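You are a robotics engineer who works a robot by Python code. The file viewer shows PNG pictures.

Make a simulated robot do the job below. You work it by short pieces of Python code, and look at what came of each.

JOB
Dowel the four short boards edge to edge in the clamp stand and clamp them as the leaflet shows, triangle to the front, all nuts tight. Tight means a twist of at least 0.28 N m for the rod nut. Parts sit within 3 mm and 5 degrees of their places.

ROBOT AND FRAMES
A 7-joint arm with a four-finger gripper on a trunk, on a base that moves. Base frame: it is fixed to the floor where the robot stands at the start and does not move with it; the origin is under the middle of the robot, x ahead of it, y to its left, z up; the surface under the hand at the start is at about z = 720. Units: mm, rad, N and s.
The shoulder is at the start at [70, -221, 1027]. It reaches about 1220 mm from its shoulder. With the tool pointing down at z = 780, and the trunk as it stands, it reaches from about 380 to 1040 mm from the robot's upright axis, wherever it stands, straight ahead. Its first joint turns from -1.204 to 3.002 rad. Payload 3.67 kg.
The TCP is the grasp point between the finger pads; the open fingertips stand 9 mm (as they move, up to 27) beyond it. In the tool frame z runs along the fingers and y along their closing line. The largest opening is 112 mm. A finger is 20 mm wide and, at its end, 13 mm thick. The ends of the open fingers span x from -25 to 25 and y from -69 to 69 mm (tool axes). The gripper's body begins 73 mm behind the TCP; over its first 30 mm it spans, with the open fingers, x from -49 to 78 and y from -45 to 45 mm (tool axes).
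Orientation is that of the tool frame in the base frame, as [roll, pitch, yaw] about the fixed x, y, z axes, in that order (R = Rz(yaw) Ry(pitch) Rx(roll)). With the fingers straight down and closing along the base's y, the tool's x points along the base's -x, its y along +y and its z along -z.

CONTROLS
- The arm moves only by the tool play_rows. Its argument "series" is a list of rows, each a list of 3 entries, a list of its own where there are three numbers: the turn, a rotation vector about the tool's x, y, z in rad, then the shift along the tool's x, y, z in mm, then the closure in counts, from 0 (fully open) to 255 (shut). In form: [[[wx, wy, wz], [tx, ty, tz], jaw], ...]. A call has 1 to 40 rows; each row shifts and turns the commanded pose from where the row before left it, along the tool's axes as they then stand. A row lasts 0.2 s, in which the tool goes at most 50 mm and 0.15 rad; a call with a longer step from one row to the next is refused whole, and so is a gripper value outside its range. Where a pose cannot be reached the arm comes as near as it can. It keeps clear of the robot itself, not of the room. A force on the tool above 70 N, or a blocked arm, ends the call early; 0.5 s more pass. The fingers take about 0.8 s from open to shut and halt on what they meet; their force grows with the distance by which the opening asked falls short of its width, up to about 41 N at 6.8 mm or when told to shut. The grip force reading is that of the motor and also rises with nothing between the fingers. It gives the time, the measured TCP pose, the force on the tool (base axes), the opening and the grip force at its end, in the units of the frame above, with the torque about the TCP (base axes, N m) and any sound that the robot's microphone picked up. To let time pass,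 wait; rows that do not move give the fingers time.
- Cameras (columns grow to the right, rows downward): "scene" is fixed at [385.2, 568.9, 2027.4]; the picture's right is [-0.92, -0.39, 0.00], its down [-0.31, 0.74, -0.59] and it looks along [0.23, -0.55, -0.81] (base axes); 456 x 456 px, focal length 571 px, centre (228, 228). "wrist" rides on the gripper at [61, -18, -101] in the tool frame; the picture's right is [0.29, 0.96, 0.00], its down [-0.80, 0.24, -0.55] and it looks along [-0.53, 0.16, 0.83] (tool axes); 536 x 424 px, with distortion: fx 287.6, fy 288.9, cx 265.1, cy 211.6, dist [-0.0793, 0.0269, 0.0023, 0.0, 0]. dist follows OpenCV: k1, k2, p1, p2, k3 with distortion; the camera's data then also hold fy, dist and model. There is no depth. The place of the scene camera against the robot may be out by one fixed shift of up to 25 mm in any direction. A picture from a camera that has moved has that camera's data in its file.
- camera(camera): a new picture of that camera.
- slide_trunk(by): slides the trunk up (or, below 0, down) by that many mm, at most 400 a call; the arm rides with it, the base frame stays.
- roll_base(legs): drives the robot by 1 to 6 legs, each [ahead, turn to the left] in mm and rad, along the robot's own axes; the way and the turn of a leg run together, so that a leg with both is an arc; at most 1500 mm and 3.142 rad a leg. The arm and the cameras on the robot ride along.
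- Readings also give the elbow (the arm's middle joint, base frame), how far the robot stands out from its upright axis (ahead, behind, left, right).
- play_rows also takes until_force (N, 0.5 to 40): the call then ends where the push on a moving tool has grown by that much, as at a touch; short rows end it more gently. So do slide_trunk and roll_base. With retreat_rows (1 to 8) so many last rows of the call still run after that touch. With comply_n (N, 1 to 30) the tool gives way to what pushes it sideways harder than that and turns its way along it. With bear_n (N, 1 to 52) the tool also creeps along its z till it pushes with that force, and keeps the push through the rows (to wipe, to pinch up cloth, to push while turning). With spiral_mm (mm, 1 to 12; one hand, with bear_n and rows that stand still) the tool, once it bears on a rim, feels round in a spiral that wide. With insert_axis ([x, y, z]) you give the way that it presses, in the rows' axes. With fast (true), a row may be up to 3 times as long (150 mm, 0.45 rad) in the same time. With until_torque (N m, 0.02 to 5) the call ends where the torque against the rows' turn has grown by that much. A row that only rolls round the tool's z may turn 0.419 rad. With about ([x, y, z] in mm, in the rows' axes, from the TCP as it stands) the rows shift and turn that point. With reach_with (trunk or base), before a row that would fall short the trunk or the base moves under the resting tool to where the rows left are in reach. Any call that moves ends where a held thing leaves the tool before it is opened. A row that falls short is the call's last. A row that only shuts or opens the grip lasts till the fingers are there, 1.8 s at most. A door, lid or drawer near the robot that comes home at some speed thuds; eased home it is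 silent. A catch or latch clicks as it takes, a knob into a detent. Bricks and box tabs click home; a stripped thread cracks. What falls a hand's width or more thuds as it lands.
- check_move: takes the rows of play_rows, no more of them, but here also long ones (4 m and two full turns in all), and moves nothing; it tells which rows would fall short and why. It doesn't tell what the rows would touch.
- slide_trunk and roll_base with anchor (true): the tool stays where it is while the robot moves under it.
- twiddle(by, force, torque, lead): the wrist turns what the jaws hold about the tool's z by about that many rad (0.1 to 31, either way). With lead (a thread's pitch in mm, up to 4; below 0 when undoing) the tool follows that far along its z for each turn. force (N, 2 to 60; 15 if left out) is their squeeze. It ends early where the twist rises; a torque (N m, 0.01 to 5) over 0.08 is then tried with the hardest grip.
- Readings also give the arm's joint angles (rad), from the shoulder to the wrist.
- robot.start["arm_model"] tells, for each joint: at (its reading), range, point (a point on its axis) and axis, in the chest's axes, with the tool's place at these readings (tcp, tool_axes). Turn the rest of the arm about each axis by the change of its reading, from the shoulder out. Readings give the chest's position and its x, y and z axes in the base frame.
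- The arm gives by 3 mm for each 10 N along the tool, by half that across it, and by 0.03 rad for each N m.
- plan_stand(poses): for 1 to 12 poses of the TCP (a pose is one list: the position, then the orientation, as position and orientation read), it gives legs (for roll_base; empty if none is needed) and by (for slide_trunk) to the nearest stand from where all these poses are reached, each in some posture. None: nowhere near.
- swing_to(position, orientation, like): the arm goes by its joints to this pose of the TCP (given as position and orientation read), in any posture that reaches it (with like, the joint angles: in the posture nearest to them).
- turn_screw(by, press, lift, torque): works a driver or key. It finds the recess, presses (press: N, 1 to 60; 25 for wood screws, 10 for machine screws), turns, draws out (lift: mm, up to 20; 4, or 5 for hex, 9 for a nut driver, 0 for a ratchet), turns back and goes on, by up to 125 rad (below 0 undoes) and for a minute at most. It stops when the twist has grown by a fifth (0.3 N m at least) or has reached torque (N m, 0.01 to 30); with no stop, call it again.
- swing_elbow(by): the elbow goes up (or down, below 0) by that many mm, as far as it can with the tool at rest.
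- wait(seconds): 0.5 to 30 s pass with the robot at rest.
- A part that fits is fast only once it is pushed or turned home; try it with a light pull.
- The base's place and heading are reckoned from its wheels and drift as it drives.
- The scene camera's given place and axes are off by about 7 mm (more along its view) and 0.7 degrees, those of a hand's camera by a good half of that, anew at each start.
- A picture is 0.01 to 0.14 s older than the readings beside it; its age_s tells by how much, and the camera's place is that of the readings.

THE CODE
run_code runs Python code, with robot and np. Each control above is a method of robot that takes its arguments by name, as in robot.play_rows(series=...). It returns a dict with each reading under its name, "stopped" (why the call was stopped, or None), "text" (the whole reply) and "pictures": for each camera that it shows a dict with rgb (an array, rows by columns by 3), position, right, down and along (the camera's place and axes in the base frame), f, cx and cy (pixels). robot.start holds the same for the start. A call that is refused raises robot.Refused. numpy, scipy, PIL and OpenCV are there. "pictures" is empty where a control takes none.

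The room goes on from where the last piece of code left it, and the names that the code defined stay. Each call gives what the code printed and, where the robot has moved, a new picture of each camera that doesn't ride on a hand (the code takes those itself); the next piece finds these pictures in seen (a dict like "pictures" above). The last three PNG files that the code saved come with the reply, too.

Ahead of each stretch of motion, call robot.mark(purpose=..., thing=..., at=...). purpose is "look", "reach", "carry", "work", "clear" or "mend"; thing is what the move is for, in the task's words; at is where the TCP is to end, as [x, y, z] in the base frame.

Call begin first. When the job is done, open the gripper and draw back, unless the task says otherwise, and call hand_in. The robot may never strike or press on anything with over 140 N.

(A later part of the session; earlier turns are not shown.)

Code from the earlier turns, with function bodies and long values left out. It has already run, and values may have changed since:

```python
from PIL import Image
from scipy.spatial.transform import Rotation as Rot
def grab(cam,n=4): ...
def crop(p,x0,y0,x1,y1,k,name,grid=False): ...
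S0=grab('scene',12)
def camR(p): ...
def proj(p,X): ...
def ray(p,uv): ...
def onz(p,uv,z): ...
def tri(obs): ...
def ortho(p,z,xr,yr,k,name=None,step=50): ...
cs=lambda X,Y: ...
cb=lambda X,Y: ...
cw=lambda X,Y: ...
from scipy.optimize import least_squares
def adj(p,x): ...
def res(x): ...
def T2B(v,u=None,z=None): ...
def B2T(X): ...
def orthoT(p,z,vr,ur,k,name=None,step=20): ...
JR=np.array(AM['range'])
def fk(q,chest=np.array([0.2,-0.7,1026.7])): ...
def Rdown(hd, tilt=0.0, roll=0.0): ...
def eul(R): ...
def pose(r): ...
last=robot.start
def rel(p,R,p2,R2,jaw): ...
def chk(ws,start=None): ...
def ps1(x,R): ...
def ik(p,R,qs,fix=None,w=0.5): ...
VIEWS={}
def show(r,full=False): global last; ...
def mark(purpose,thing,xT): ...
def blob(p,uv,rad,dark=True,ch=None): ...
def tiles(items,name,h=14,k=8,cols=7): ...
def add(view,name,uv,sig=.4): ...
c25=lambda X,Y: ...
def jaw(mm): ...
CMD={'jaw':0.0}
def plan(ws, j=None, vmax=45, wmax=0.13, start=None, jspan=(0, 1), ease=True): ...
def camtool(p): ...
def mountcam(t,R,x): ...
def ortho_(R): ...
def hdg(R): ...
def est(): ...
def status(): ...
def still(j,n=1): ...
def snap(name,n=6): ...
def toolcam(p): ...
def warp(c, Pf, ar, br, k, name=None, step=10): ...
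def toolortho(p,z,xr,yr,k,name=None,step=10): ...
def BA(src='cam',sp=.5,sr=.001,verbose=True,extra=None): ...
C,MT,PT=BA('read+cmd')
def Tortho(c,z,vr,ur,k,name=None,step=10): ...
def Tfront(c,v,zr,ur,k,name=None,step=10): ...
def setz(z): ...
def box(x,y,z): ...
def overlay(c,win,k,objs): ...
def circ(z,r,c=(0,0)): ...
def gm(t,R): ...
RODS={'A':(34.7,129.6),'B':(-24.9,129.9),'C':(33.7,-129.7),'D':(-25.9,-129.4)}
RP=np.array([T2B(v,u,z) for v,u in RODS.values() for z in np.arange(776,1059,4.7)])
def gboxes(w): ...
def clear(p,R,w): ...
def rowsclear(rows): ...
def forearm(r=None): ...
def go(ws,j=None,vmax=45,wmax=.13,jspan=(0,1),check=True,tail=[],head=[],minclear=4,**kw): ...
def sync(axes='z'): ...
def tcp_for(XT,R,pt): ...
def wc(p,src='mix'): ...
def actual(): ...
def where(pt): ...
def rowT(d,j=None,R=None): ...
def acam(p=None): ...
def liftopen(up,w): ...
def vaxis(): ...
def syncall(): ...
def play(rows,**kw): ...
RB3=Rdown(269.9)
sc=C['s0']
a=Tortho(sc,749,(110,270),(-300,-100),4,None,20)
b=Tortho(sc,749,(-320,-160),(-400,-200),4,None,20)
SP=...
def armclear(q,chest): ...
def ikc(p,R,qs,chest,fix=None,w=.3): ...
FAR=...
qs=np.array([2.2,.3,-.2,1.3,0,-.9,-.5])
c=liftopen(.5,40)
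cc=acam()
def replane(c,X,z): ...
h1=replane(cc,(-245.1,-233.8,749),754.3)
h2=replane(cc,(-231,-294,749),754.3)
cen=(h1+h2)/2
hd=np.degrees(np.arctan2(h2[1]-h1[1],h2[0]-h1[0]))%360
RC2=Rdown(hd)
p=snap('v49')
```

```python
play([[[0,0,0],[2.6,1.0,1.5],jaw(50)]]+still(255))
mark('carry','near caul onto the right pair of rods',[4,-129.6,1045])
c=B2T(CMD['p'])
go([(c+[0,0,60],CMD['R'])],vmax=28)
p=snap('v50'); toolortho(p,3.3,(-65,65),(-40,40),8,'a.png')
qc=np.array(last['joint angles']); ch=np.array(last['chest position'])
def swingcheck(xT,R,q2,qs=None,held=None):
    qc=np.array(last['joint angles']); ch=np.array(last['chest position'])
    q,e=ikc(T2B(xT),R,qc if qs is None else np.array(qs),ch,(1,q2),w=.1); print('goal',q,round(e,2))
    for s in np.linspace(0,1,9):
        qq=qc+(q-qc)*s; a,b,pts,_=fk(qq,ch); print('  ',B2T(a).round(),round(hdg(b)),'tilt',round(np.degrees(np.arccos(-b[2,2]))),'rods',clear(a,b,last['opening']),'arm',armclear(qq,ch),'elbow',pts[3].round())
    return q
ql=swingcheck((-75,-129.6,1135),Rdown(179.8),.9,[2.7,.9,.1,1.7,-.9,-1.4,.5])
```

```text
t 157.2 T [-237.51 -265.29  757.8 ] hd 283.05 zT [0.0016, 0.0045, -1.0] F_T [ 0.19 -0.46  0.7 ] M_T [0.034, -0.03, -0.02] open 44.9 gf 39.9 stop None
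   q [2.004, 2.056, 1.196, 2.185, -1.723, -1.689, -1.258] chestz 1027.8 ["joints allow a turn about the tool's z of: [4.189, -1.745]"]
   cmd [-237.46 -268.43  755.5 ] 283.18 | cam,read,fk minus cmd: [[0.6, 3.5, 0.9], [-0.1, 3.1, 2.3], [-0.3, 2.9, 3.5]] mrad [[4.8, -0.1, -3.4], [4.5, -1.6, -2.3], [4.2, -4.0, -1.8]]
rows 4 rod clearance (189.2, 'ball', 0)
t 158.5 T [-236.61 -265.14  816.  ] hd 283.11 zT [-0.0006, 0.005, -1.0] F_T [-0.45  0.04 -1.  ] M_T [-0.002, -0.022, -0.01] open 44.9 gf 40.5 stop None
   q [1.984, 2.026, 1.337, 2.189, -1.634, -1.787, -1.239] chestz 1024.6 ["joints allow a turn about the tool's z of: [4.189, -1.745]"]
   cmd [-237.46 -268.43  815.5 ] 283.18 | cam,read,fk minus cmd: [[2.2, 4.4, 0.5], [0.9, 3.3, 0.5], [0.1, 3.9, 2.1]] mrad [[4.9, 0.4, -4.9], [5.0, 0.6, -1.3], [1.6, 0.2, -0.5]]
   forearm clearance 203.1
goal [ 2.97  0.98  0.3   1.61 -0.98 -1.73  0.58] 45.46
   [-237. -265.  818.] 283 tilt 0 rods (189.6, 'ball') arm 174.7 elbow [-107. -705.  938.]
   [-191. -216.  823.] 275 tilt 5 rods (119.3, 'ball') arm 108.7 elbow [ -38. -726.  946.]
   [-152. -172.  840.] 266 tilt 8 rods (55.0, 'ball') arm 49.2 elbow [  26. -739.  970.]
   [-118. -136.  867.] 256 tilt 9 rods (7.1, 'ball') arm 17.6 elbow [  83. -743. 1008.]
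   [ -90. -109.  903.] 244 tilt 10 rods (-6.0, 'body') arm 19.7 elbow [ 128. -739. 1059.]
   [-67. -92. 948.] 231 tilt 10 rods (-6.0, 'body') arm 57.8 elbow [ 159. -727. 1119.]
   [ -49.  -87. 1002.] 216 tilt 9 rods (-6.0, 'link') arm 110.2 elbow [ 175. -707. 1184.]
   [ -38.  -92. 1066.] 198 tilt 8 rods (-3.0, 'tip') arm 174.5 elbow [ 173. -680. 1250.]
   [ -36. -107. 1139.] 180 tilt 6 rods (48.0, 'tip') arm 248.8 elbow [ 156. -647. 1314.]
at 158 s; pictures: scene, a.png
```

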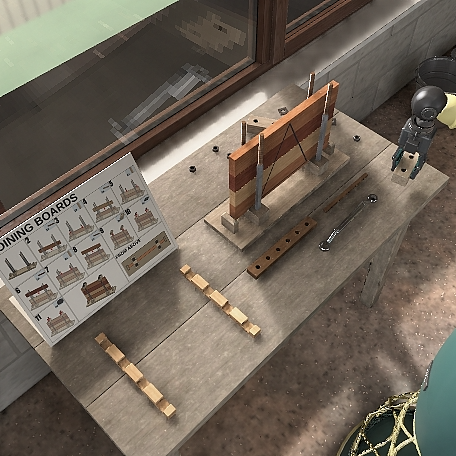

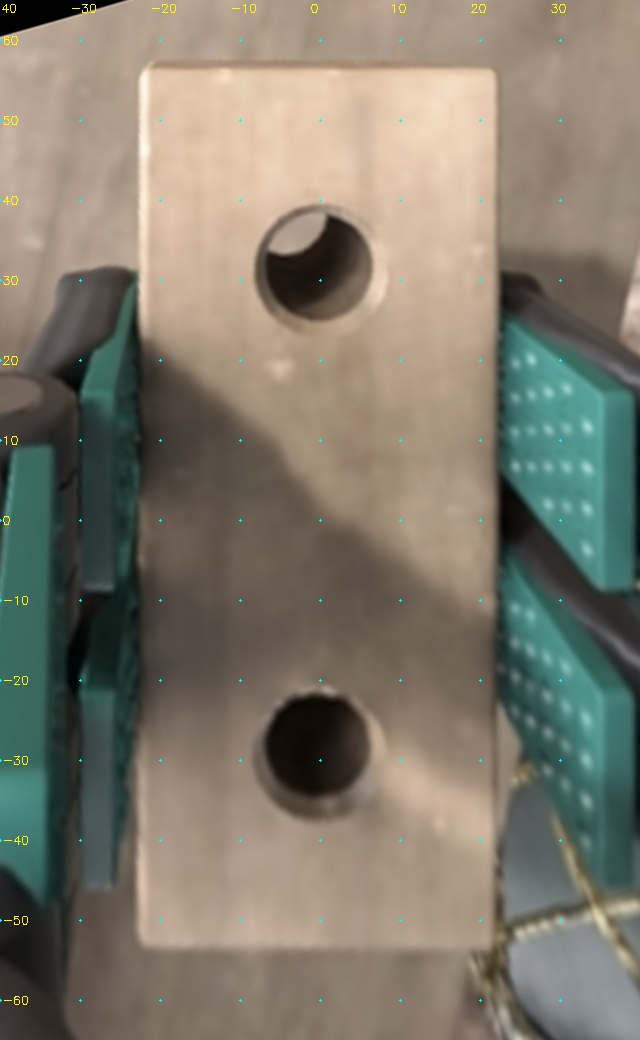

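```python
r=show(robot.slide_trunk(by=270)); syncall(); print(B2T(CMD['p']), r['trunk travel left (down, up)'])
ql=swingcheck((-75,-129.6,1135),Rdown(179.8),.9,[2.5,.9,.1,1.7,-.9,-1.2,.5])
```

```text
t 162.5 T [-237.33 -266.29 1085.1 ] hd 283.11 zT [0.0004, 0.0052, -1.0] F_T [ 0.52  0.32 -1.6 ] M_T [-0.022, 0.002, -0.01] open 44.9 gf 40.3 stop None
   q [1.986, 2.03, 1.335, 2.189, -1.635, -1.785, -1.241] chestz 1293.5 
[-237.14 -265.86 1085.28] [-745.0, 95.0]
goal [ 2.97  0.89 -0.24  1.94 -1.   -1.    0.56] 6.0
   [-238. -265. 1086.] 283 tilt 0 rods (199.9, 'knuckle') arm 303.5 elbow [-108. -704. 1206.]
   [-195. -182. 1065.] 278 tilt 6 rods (126.9, 'knuckle') arm 239.1 elbow [ -34. -727. 1214.]
   [-168. -110. 1055.] 271 tilt 10 rods (91.8, 'knuckle') arm 198.0 elbow [  35. -739. 1239.]
   [-151.  -55. 1050.] 262 tilt 13 rods (85.3, 'link') arm 181.5 elbow [  94. -743. 1280.]
   [-138.  -22. 1049.] 251 tilt 13 rods (93.1, 'link') arm 180.9 elbow [ 141. -737. 1334.]
   [-125.  -14. 1053.] 237 tilt 12 rods (94.0, 'link') arm 186.1 elbow [ 173. -723. 1398.]
   [-108.  -29. 1065.] 221 tilt 10 rods (80.9, 'knuckle') arm 193.9 elbow [ 186. -700. 1466.]
   [ -89.  -67. 1090.] 201 tilt 6 rods (42.1, 'tip') arm 210.7 elbow [ 182. -670. 1536.]
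   [ -70. -127. 1132.] 180 tilt 1 rods (44.7, 'tip') arm 248.4 elbow [ 160. -632. 1602.]
at 162 s; pictures: scene
```

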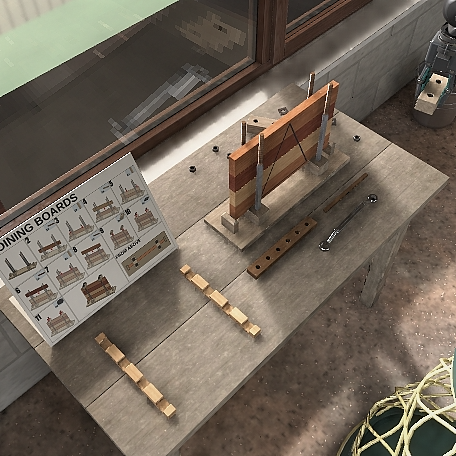

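```python
RC=Rdown(179.8); CB=np.array([1.3,0,38.3])
go([((-120,-190,1135),Rdown(225)),((-25,-135,1130),Rdown(184)),(tcp_for((4.2,-129.8,1080),RC,CB),RC),(tcp_for((4.2,-129.8,1067),RC,CB),RC)],vmax=40,wmax=.14,minclear=-99)
print('holes',where((31.3,0,38.3)),where((-28.7,0,38.3)),last['elbow'])
p=snap('v51'); crop(p,0,0,536,424,2.5,'w.png',20)
VIEWS['s51']=grab('scene',8); sc=dict(C['s0'],rgb=VIEWS['s51']['rgb']); m,R=actual(); P,E=box((-53.4,56.7),(-22.5,22.5),(3.3,38.3))
im=overlay(sc,(290,40,360,115),12,[(P@R.T+m,E,(0,255,0))]); Image.fromarray(im).save('c.png')
```

```text
rows 15 rod clearance (14.6, 'tip', 14)
t 165.9 T [   4.65 -129.49 1106.7 ] hd 180.08 zT [0.005, -0.0016, -1.0] F_T [-0.67 -0.49 -1.4 ] M_T [0.039, -0.017, -0.02] open 44.9 gf 41.0 stop None
   q [1.962, 1.443, 1.208, 1.761, -1.524, -1.583, 0.693] chestz 1293.6 ["joints allow a turn about the tool's z of: [2.269, -3.665]"]
   cmd [   5.5 -129.8 1105.3] 179.8 | cam,read,fk minus cmd: [[0.9, 0.2, 0.8], [-0.9, 0.3, 1.4], [-0.4, 0.5, 2.7]] mrad [[-1.6, -5.1, 2.3], [-1.6, -5.0, 4.9], [-2.5, -6.5, 3.8]]
   forearm clearance 221.2
holes [ -26.02 -129.71 1068.56] [  33.98 -129.7  1068.9 ] [164.7, -733.3, 1320.0]
at 166 s; pictures: scene, w.png, c.png
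```

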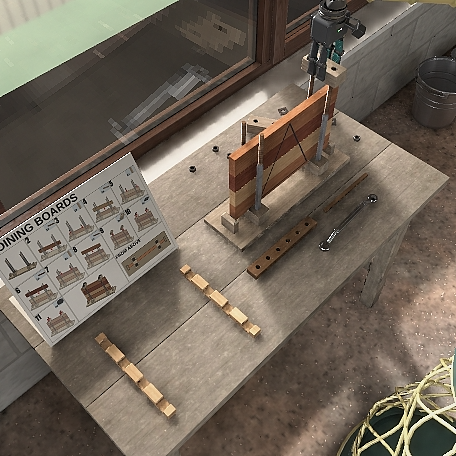

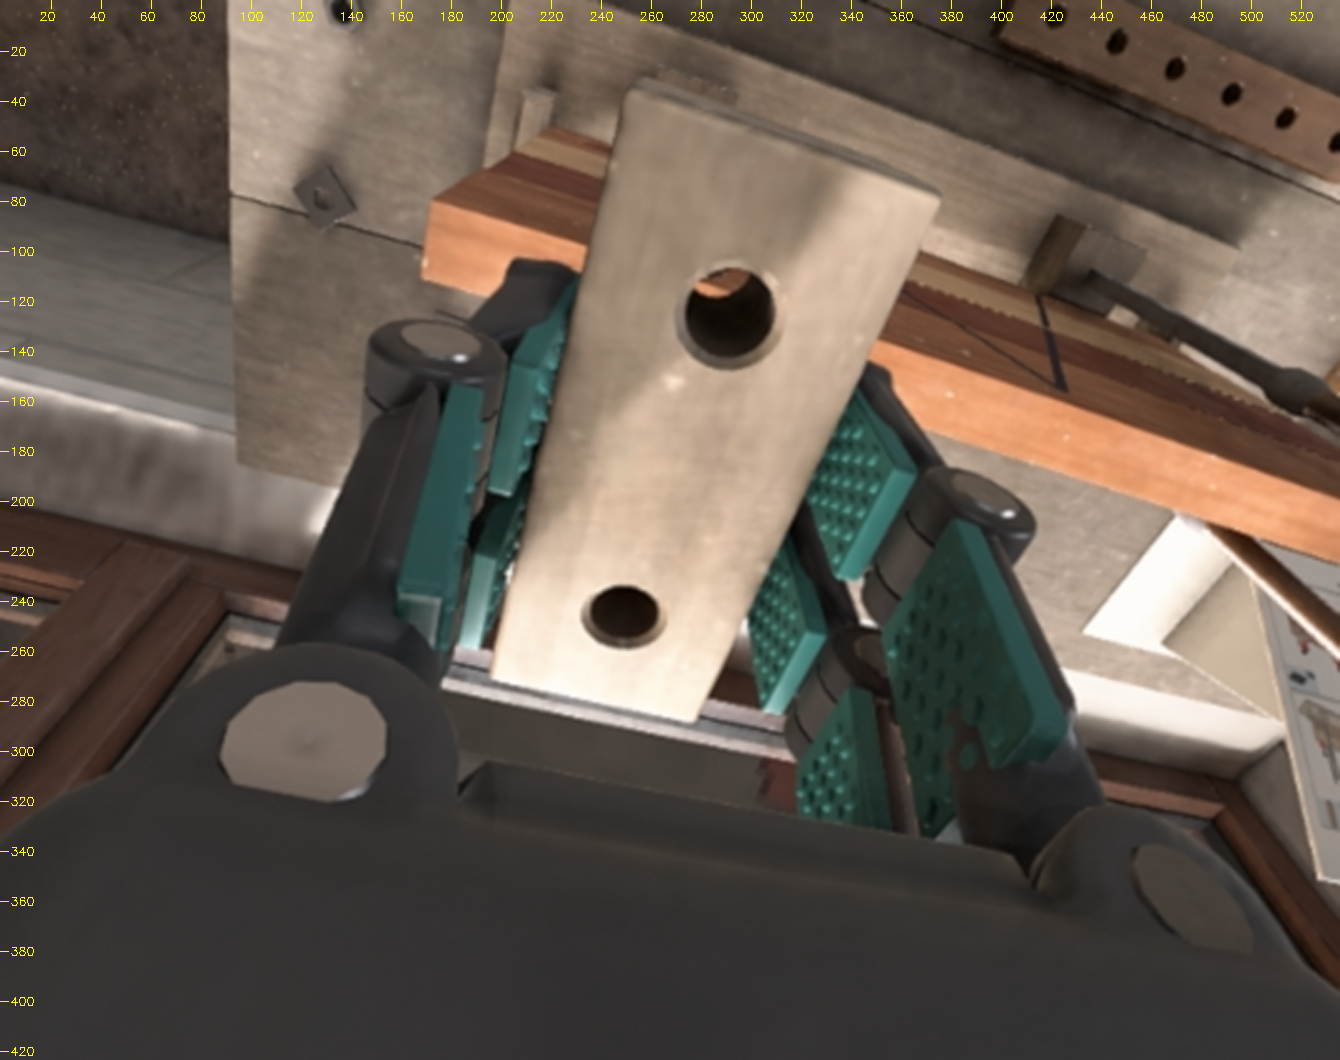

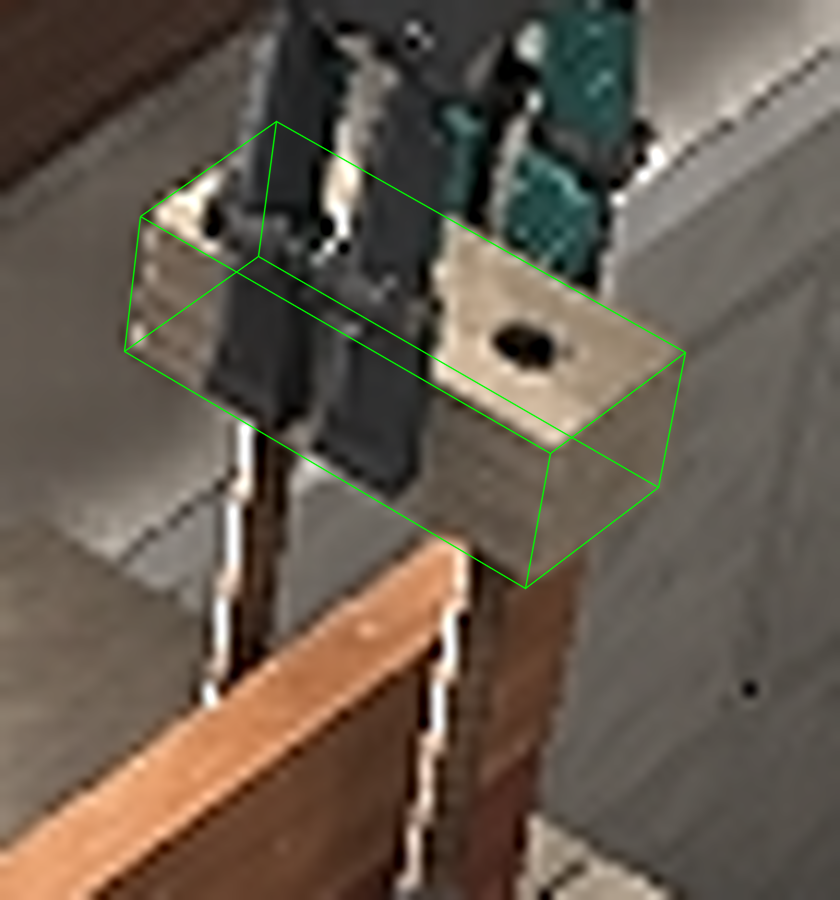

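```python
cc=acam(); Tortho(cc,1006.7,(-30,40),(-220,100),5,'a.png',10)
mark('work','near caul down over the rods',[5.3,-129.7,1045])
r=play([rowT((0,0,-5))]*3+[rowT((0,0,-10))]*4+[rowT((0,0,-5))]*3,until_force=10)
print('holes',where((31.3,0,38.3)),where((-28.7,0,38.3)))
p=snap('v52'); toolortho(p,3.3,(-65,65),(-40,40),8,'b.png');
```

```text
t 169.4 T [   5.72 -129.48 1044.9 ] hd 180.02 zT [0.007, -0.0036, -1.0] F_T [ 0.02 -0.85  1.5 ] M_T [-0.022, 0.002, 0.0] open 44.9 gf 40.5 stop stopped in row 10: the force on the tool changed by as much as was asked; the commanded pose now lies on the row's line, as far along as the tool got
   q [1.913, 1.44, 1.138, 1.765, -1.553, -1.47, 0.698] chestz 1293.9 ["joints allow a turn about the tool's z of: [2.269, -3.665]", "stopped in row 10: the force on the tool changed by as much as was asked; the commanded pose now lies on the row's line, as far along as the tool got"]
   cmd [   5.5 -129.8 1035.3] 179.8 | cam,read,fk minus cmd: [[0.3, 0.9, 7.8], [0.2, 0.3, 9.6], [-0.3, -0.6, 9.7]] mrad [[-2.3, -7.0, 2.6], [-3.6, -7.0, 3.9], [-5.4, -5.4, 4.3]]
holes [ -25.7  -129.89 1006.  ] [  34.3  -129.88 1006.39]
at 169 s; pictures: scene, a.png, b.png
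```

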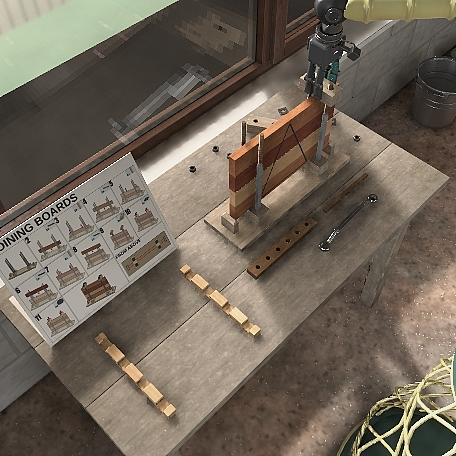

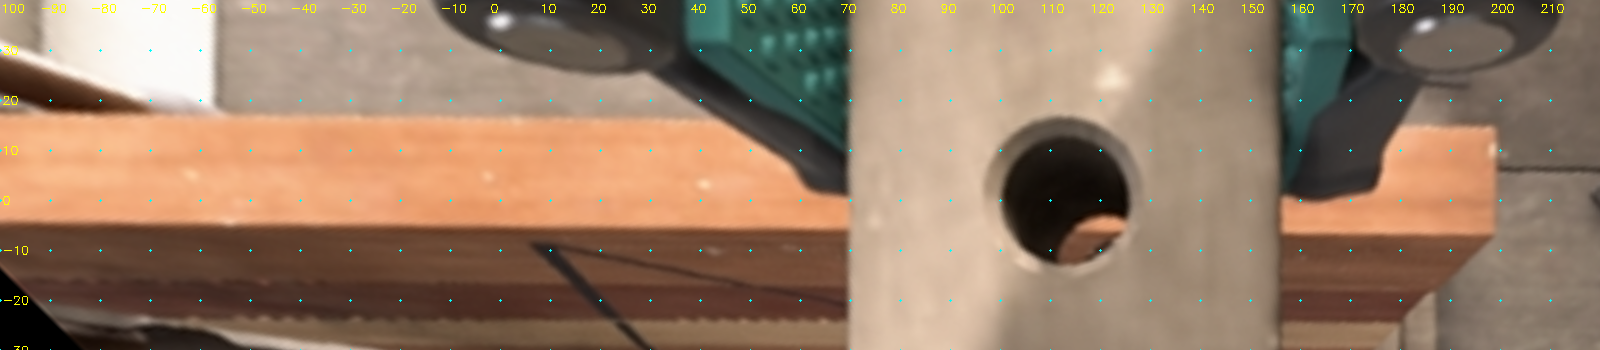

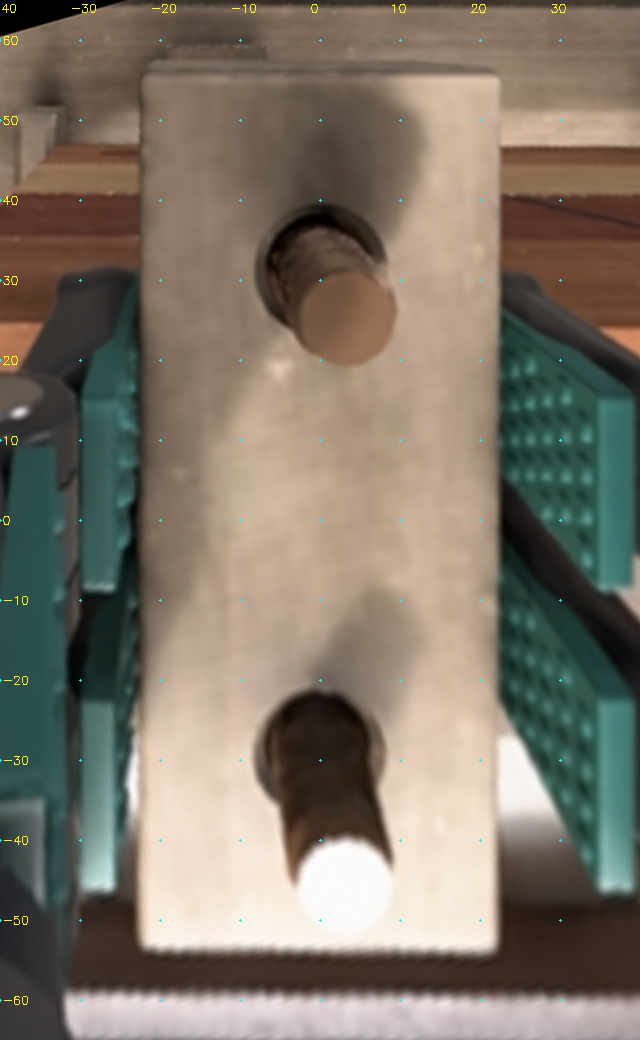

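```python
FAR['c1']=(209,-154,757); FAR['n4']=(-29,-329,747); FAR['w3']=(147,-242,746); FAR['w2']=(222,-263,746)
ch=np.array([190,0,1294.])
for q2 in(.4,.6,.8,1.0,1.2,1.4):
    o=[]
    for n,x in FAR.items():
        q,e=ikc(T2B(x),Rdown(200),np.array([2.0,q2,.3,1.4,-.8,-.9,-.3]),ch,(1,q2),w=.1); o.append(f"{n}:{armclear(q,ch) if e<1 else 'x'}")
    print('   q2',q2,' '.join(o))
for v,uv in(('v1',(497,300)),('v2',(497,275)),('v4',(444,297))): print(v,onz(wc(VIEWS[v]),uv,0).round(),onz(wc(VIEWS[v]),uv,250).round())
Tortho(C['s0'],719.5,(-420,320),(-420,800),1.2,'a.png',50);
```

```text
q2 0.4 c1:69.5 w1:54.7 w2:56.8 w3:19.9 w4:-8.1 n1:94.6 n2:114.7 n3:93.0 n4:-12.5
   q2 0.6 c1:68.1 w1:68.5 w2:69.7 w3:30.3 w4:50.5 n1:91.5 n2:128.6 n3:105.4 n4:32.9
   q2 0.8 c1:59.0 w1:63.3 w2:78.2 w3:41.5 w4:70.6 n1:87.4 n2:99.3 n3:78.3 n4:60.6
   q2 1.0 c1:46.3 w1:32.0 w2:84.9 w3:51.8 w4:84.2 n1:x n2:51.0 n3:42.9 n4:78.7
   q2 1.2 c1:32.7 w1:-17.0 w2:89.7 w3:54.1 w4:93.2 n1:x n2:x n3:x n4:88.3
   q2 1.4 c1:x w1:x w2:x w3:46.5 w4:98.7 n1:x n2:x n3:x n4:x
v1 [-664. 1308.    0.] [-373.  966.  250.]
v2 [-415. 1115.    0.] [-139.  821.  250.]
v4 [-416. 1123.    0.] [-204.  794.  250.]
at 169 s; pictures: a.png
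```

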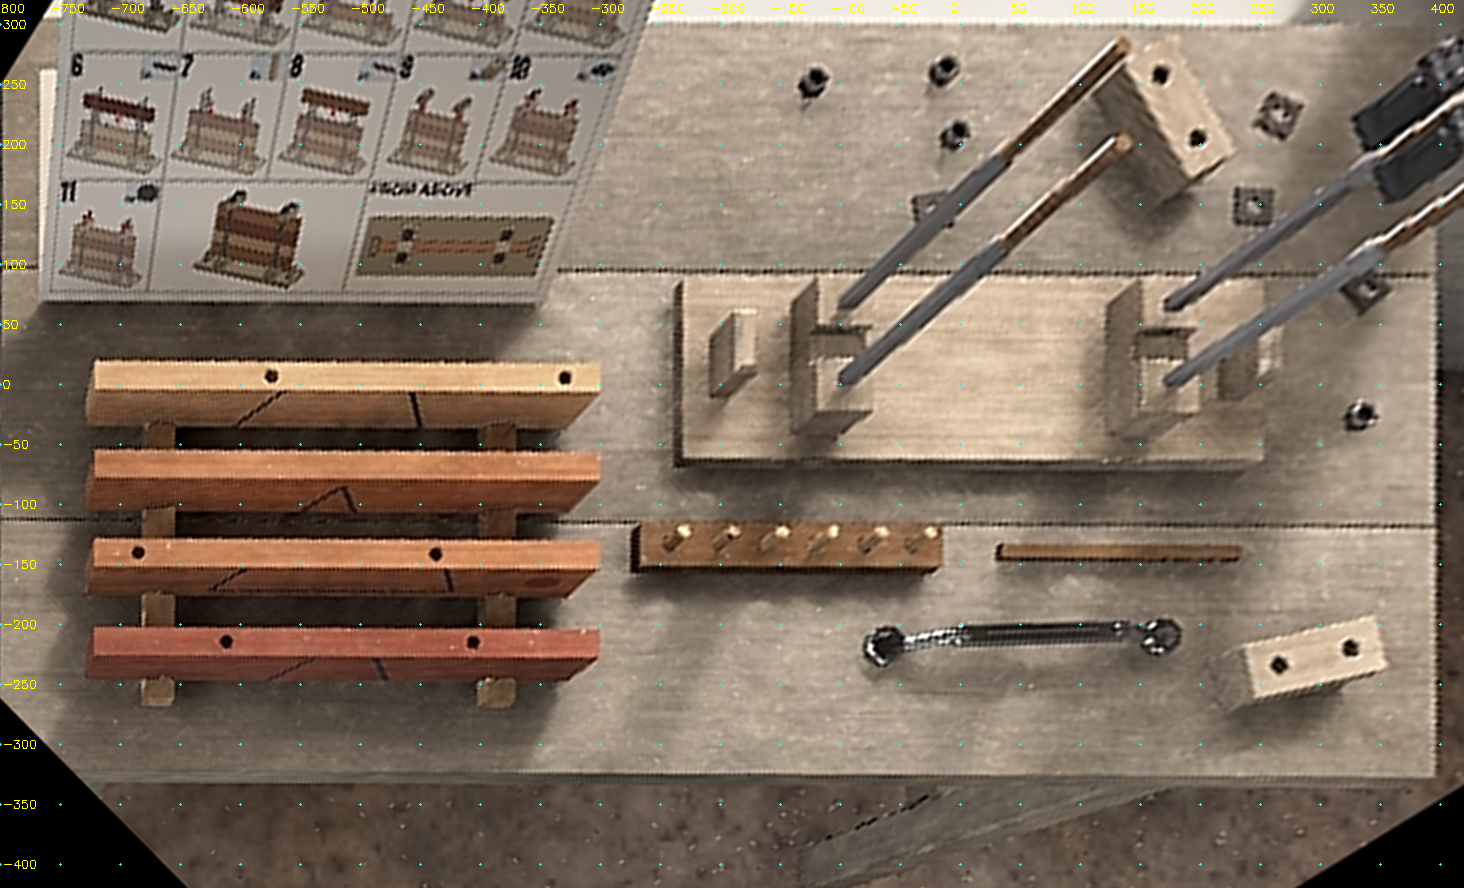

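```python
RODS['C']=(34.4,-130.0); RODS['D']=(-25.6,-130.0)
sync(); mark('clear','near caul',[5.5,-130,1110])
c=liftopen(.5,60)
go([((c[0],c[1],1112),CMD['R'])],vmax=35,minclear=-99)
p=snap('v53'); cc=acam(); Tortho(cc,1057.8,(-60,70),(-180,-80),7,'a.png',10)
mark('reach','far caul (clamp block)',[209,-154,757])
r=show(robot.roll_base(legs=[[180,0]]),True); syncall()
cc=acam(); p=snap('v54'); crop(p,0,0,536,424,2.5,'w.png',20); Tortho(cc,754.3,(110,300),(-300,50),4,'b.png',10);
```

```text
synced [   5.5 -129.8 1044.5]
t 170.0 T [   6.28 -128.18 1044.5 ] hd 180.02 zT [0.002, 0.0016, -1.0] F_T [-0.19  0.46  0.2 ] M_T [-0.007, 0.019, -0.01] open 59.8 gf 0.0 stop None
   q [1.913, 1.436, 1.138, 1.756, -1.543, -1.471, 0.689] chestz 1295.3 ["joints allow a turn about the tool's z of: [2.269, -3.665]"]
   cmd [   5.5 -129.8 1045. ] 179.8 | cam,read,fk minus cmd: [[1.6, 1.8, -0.9], [0.8, 1.6, -0.5], [1.9, 0.9, 2.1]] mrad [[1.2, 1.3, 4.2], [1.6, -2.0, 3.9], [-0.2, 0.5, 7.2]]
   synced [   6.36 -128.48 1045.16]
rows 3 rod clearance (-4.7, 'knuckle', 0)
t 171.1 T [   5.29 -129.23 1110.7 ] hd 179.85 zT [-0.001, 0.0026, -1.0] F_T [0.11 0.26 0.2 ] M_T [0.039, -0.017, -0.01] open 59.8 gf 0.1 stop None
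   q [1.998, 1.438, 1.171, 1.756, -1.511, -1.585, 0.691] chestz 1295.3 ["joints allow a turn about the tool's z of: [2.269, -3.665]"]
   cmd [   6.36 -128.48 1112.  ] 179.8 | cam,read,fk minus cmd: [[1.1, 0.3, -1.0], [-1.1, -0.8, -1.3], [0.3, -1.3, 0.0]] mrad [[1.5, -0.9, 3.5], [2.6, 1.0, 0.9], [0.3, 1.4, 3.7]]
   forearm clearance 225.3
t 173.1 T [ 178.89  -62.11 1110.6 ] hd 179.85 zT [-0.001, 0.0026, -1.0] F_T [-0.56 -0.22  0.1 ] M_T [0.021, -0.024, -0.03] open 59.8 gf 0.1 stop None
time: 173.1
position: [823.1, -625.9, 1110.6]
orientation: [3.139, -0.001, 2.755]
force: [-0.6, 0.0, 0.1]
moment: [0.01, -0.03, -0.03]
opening: 59.8
grip_force: 0.1
joint angles: [1.998, 1.436, 1.171, 1.754, -1.511, -1.585, 0.689]
elbow: [355.0, -735.8, 1322.7]
trunk travel left (down, up): [-743.0, 97.0]
robot x, y, heading: [187.6, -1.7, -0.004]
stands out: [689.0, 280.0, 300.0, 810.0]
chest position: [186.1, -2.9, 1294.5]
chest axes: [[1.0, -0.0011, 0.0004], [0.0011, 1.0, 0.0015], [-0.0004, -0.0015, 1.0]]
at 173 s; pictures: scene, a.png, w.png, b.png
```

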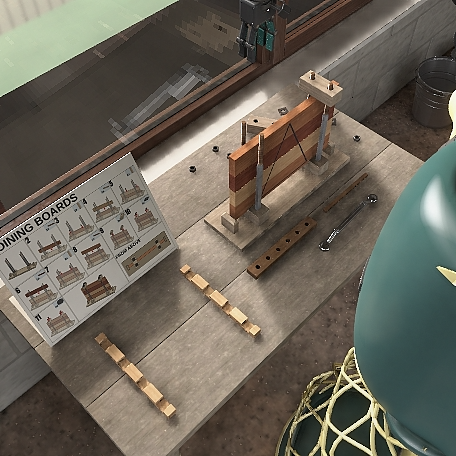

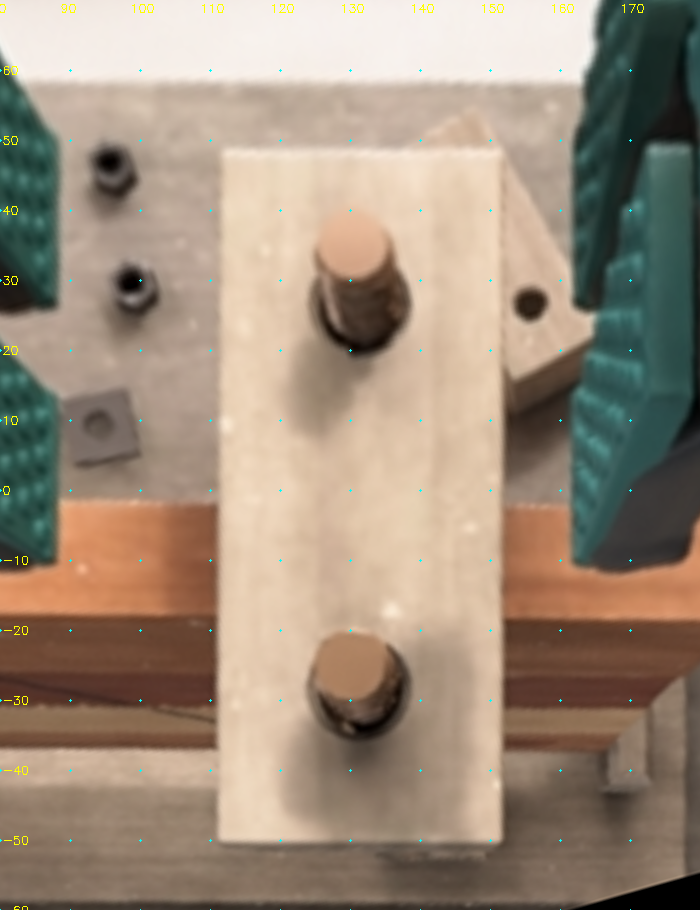

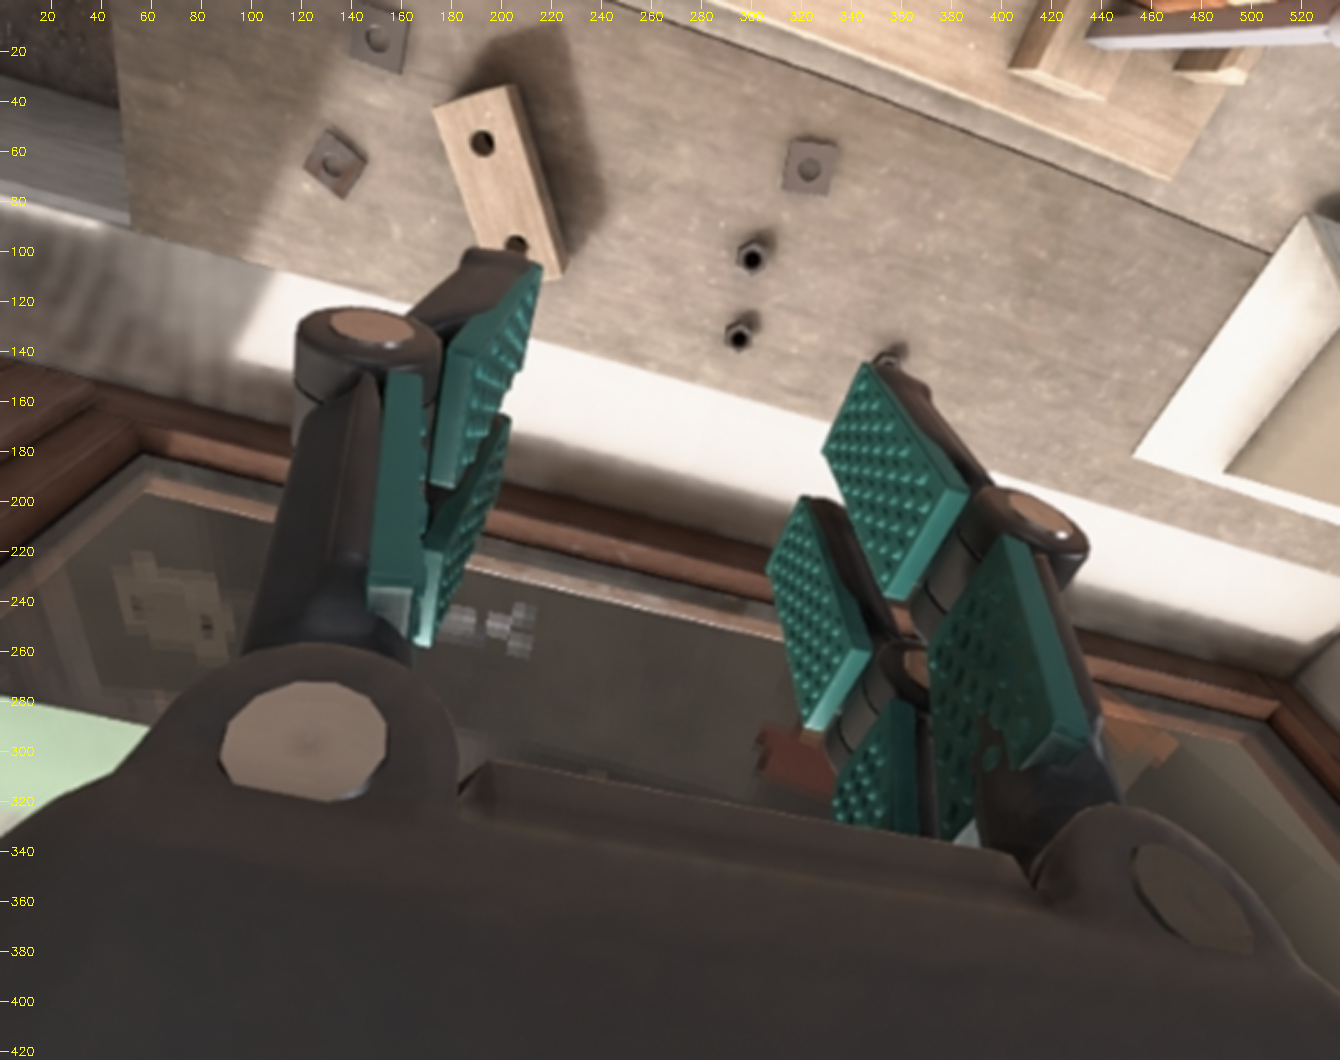

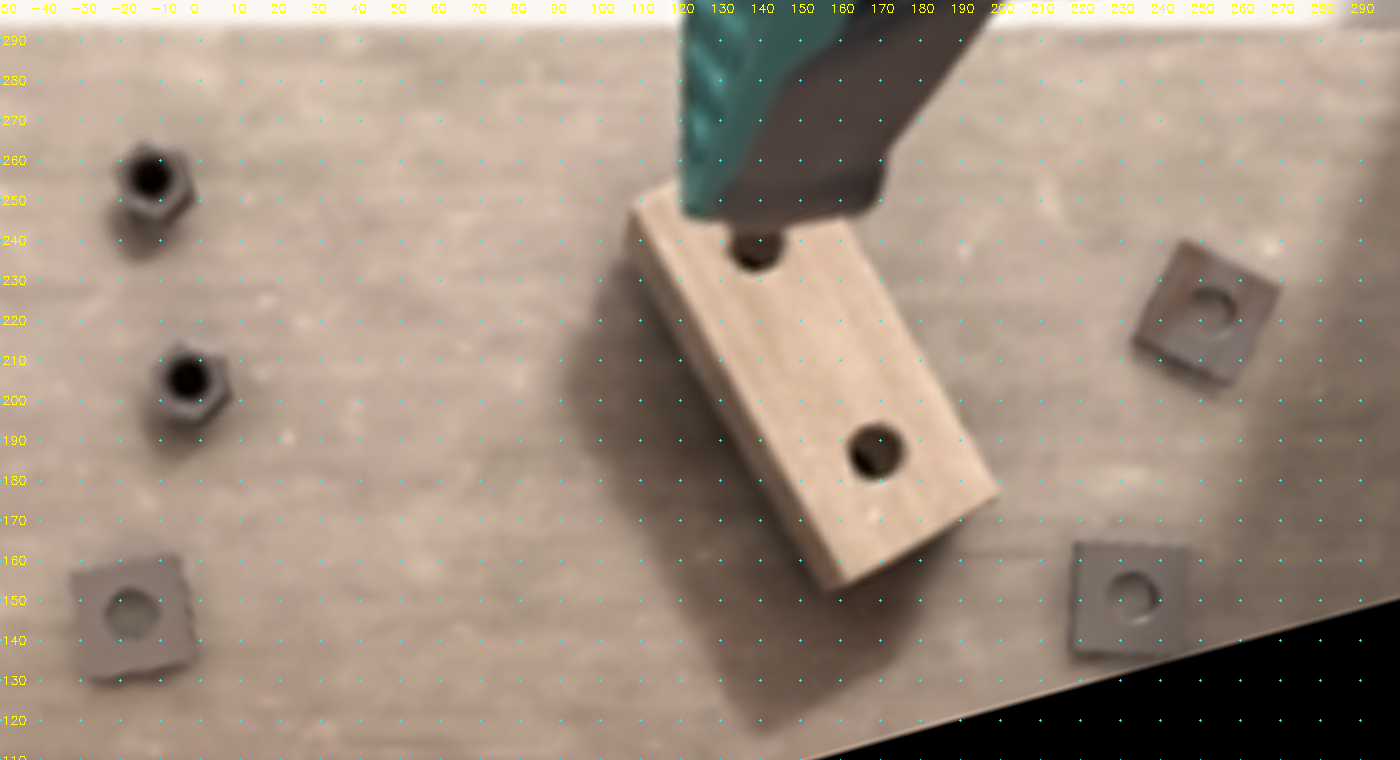

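```python
RC1=Rdown(210.1)
ql=swingcheck((213.2,-154,835),RC1,.72,[2.1,.72,.2,1.4,-.7,-.9,0])
```

```text
goal [ 2.1   0.72 -0.27  1.47 -0.2  -0.5  -0.72] 0.0
   [ 179.  -60. 1112.] 180 tilt 0 rods (120.2, 'tip') arm 219.8 elbow [ 356. -735. 1325.]
   [ 172.   -8. 1046.] 191 tilt 9 rods (113.8, 'cam') arm 181.0 elbow [ 396. -724. 1339.]
   [158.  28. 986.] 199 tilt 16 rods (96.4, 'tip') arm 149.3 elbow [ 434. -710. 1354.]
   [146.  44. 933.] 205 tilt 21 rods (75.6, 'tip') arm 124.5 elbow [ 469. -694. 1369.]
   [140.  42. 888.] 208 tilt 24 rods (72.1, 'tip') arm 105.8 elbow [ 502. -675. 1386.]
   [142.  20. 851.] 209 tilt 23 rods (83.3, 'cam') arm 88.9 elbow [ 532. -653. 1403.]
   [155. -21. 826.] 209 tilt 18 rods (72.2, 'cam') arm 79.3 elbow [ 559. -629. 1421.]
   [179. -80. 819.] 209 tilt 11 rods (68.4, 'cam') arm 82.6 elbow [ 583. -603. 1440.]
code80:12: RuntimeWarning: invalid value encountered in arccos
  qq=qc+(q-qc)*s; a,b,pts,_=fk(qq,ch); print('  ',B2T(a).round(),round(hdg(b)),'tilt',round(np.degrees(np.arccos(-b[2,2]))),'rods',clear(a,b,last['opening']),'arm',armclear(qq,ch),'elbow',pts[3].round())
Traceback (most recent call last):
  File "code86", line 3, in <module>
    ql=swingcheck((213.2,-154,835),RC1,.72,[2.1,.72,.2,1.4,-.7,-.9,0])
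  File "code80", line 12, in swingcheck
    qq=qc+(q-qc)*s; a,b,pts,_=fk(qq,ch); print('  ',B2T(a).round(),round(hdg(b)),'tilt',round(np.degrees(np.arccos(-b[2,2]))),'rods',clear(a,b,last['opening']),'arm',armclear(qq,ch),'elbow',pts[3].round())
                                                                                        ~~~~~^^^^^^^^^^^^^^^^^^^^^^^^^^^^^^^^
ValueError: cannot convert float NaN to integer
at 173 s; pictures: none, as the robot has not moved
```

```python
def elbowfor(q2):
    m,R=actual(); ch=np.array(last['chest position']); q,e=ikc(m,R,np.array(last['joint angles']),ch,(1,q2),w=.1); return q,e,fk(q,ch)[2][3]
for q2 in(.5,.6,.7,.8): print(q2,*elbowfor(q2))
q,e,el=elbowfor(.65)
r=show(robot.swing_elbow(by=float(el[2]-last['elbow'][2]))); status(); print(r['elbow'])
```

```text
0.5 [ 2.62  0.5  -0.4   1.75 -0.29 -0.73 -0.  ] 7.58488539227613e-05 [ 508.18 -485.75 1668.31]
0.6 [ 2.67  0.6  -0.33  1.75 -0.49 -0.77  0.15] 6.421169081522334e-05 [ 479.72 -527.23 1654.83]
0.7 [ 2.71  0.7  -0.26  1.75 -0.66 -0.83  0.28] 5.8809966210628574e-05 [ 453.64 -565.97 1634.83]
0.8 [ 2.74  0.8  -0.18  1.75 -0.82 -0.91  0.39] 5.8878748329307796e-05 [ 430.15 -601.57 1609.02]
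t 177.2 T [ 178.96  -60.14 1110.3 ] hd 179.85 zT [-0.001, 0.0026, -1.0] F_T [0.02 0.22 0.4 ] M_T [0.041, 0.006, -0.01] open 59.8 gf 0.1 stop None
   q [2.693, 0.668, -0.279, 1.752, -0.611, -0.81, 0.243] chestz 1294.6 
   cmd [ 178.85  -61.31 1111.04] 179.94 | cam,read,fk minus cmd: [[0.7, 2.3, -1.1], [0.1, 1.2, -0.7], [0.6, 1.2, 0.4]] mrad [[0.5, -0.1, 0.7], [0.9, -0.2, -1.6], [-0.3, -1.9, 0.7]]
[459.1, -554.9, 1642.4]
at 177 s; pictures: scene
```

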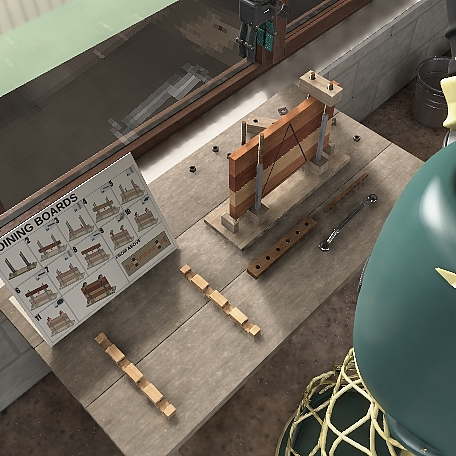

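```python
def arm(): return armclear(last['joint angles'],last['chest position'])
go([((205,-135,930),Rdown(205)),((213.2,-154,835),RC1)],j=jaw(68),vmax=42); print('arm',arm(),where((0,0,0)))
cc=acam(); Tortho(cc,754.3,(140,285),(-215,-95),7,'a.png',10); VIEWS['s55']=grab('scene',4); crop(VIEWS['s55'],200,40,360,200,6,'b.png',10)
```

```text
rows 9 rod clearance (72.5, 'cam', 3)
t 179.7 T [ 213.64 -153.98  834.  ] hd 210.06 zT [-0.0008, 0.0014, -1.0] F_T [ 0.22 -0.02  0.2 ] M_T [0.006, 0.013, -0.01] open 68.3 gf 0.1 stop None
   q [2.159, 0.949, -0.028, 1.477, -0.82, -0.628, -0.298] chestz 1294.0 ["joints allow a turn about the tool's z of: [4.538, -2.793]"]
   cmd [ 213.2 -154.   835. ] 210.1 | cam,read,fk minus cmd: [[1.2, 2.0, -1.4], [0.4, 0.0, -1.0], [-0.9, 0.4, 0.8]] mrad [[1.1, 2.3, -2.6], [1.4, 0.8, -0.8], [-2.1, 1.3, 0.3]]
   forearm clearance 90.1
arm 89.6 [ 213.22 -153.43  834.52]
at 180 s; pictures: scene, a.png, b.png
```

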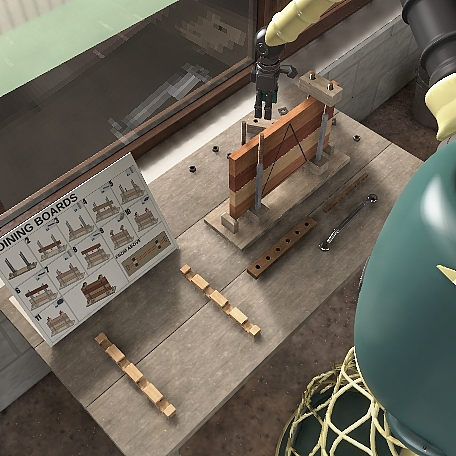

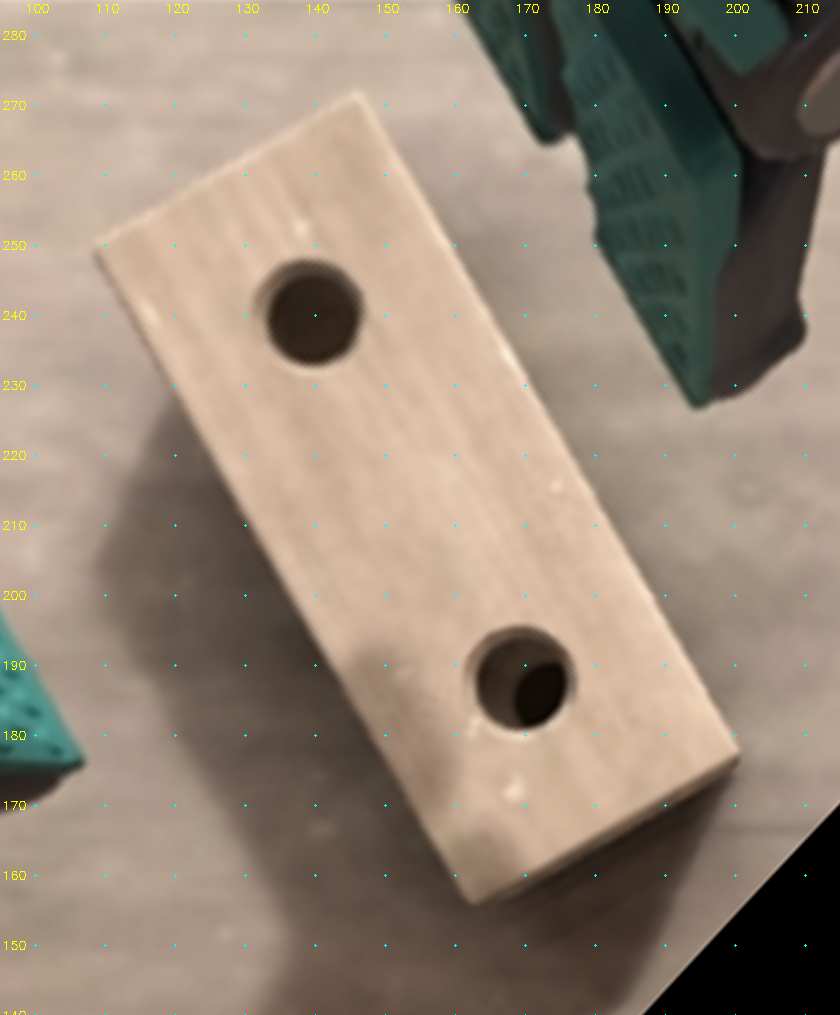

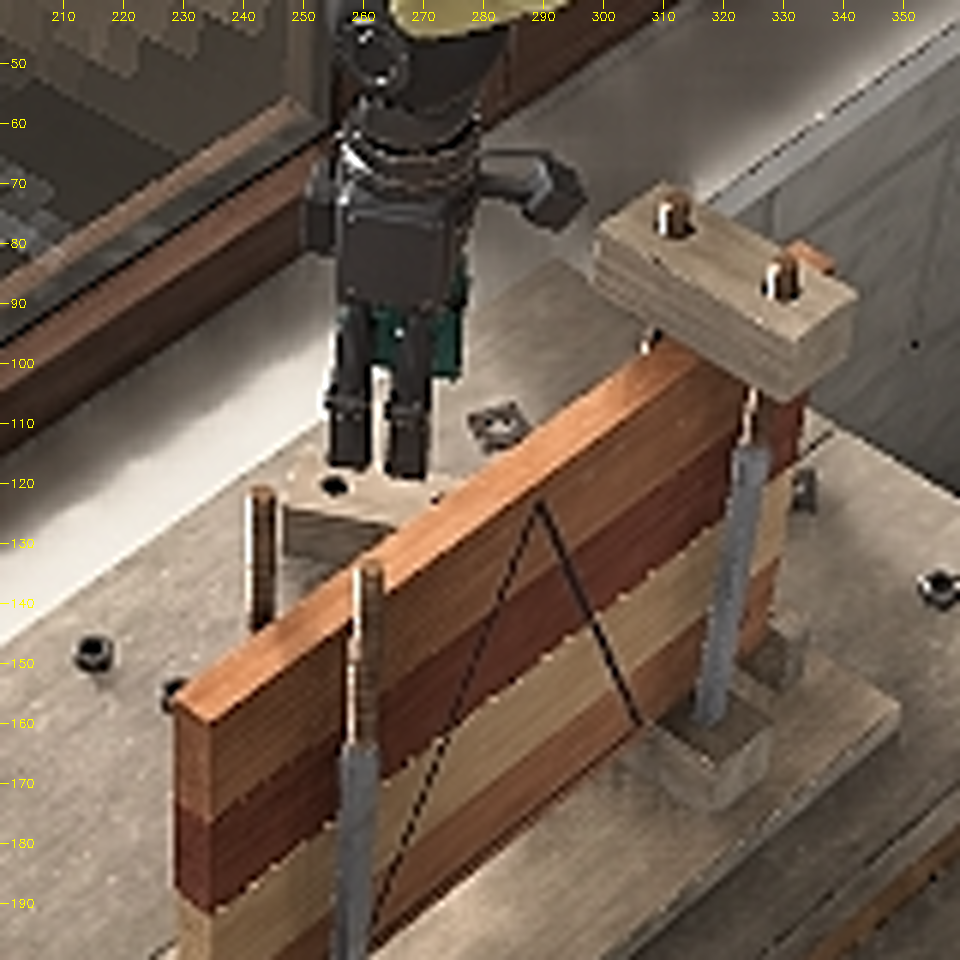

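```python
go([((214.2,-154.5,757.5),RC1)],j=jaw(60),vmax=30); print('arm',arm(),where((0,0,0)))
p=snap('v56'); toolortho(p,3.3,(-65,65),(-40,40),8,'a.png');
```

```text
rows 4 rod clearance (108.9, 'cam', 0)
t 181.0 T [ 214.22 -154.61  755.9 ] hd 210.06 zT [-0.0014, -0.0015, -1.0] F_T [-0.54  0.54 -0.3 ] M_T [-0.024, -0.021, 0.01] open 59.4 gf 0.1 stop None
   q [1.939, 0.949, 0.094, 1.379, -0.798, -0.567, -0.325] chestz 1296.6 ["joints allow a turn about the tool's z of: [4.538, -2.793]"]
   cmd [ 214.2 -154.5  757.5] 210.1 | cam,read,fk minus cmd: [[1.7, 0.2, -1.5], [0.0, -0.1, -1.6], [0.5, -1.1, 2.3]] mrad [[-3.0, 4.4, -1.6], [-1.5, 1.4, -0.8], [-6.6, 1.3, 2.4]]
   forearm clearance 53.1
arm 54.0 [ 214.63 -154.99  757.2 ]
at 181 s; pictures: scene, a.png
```

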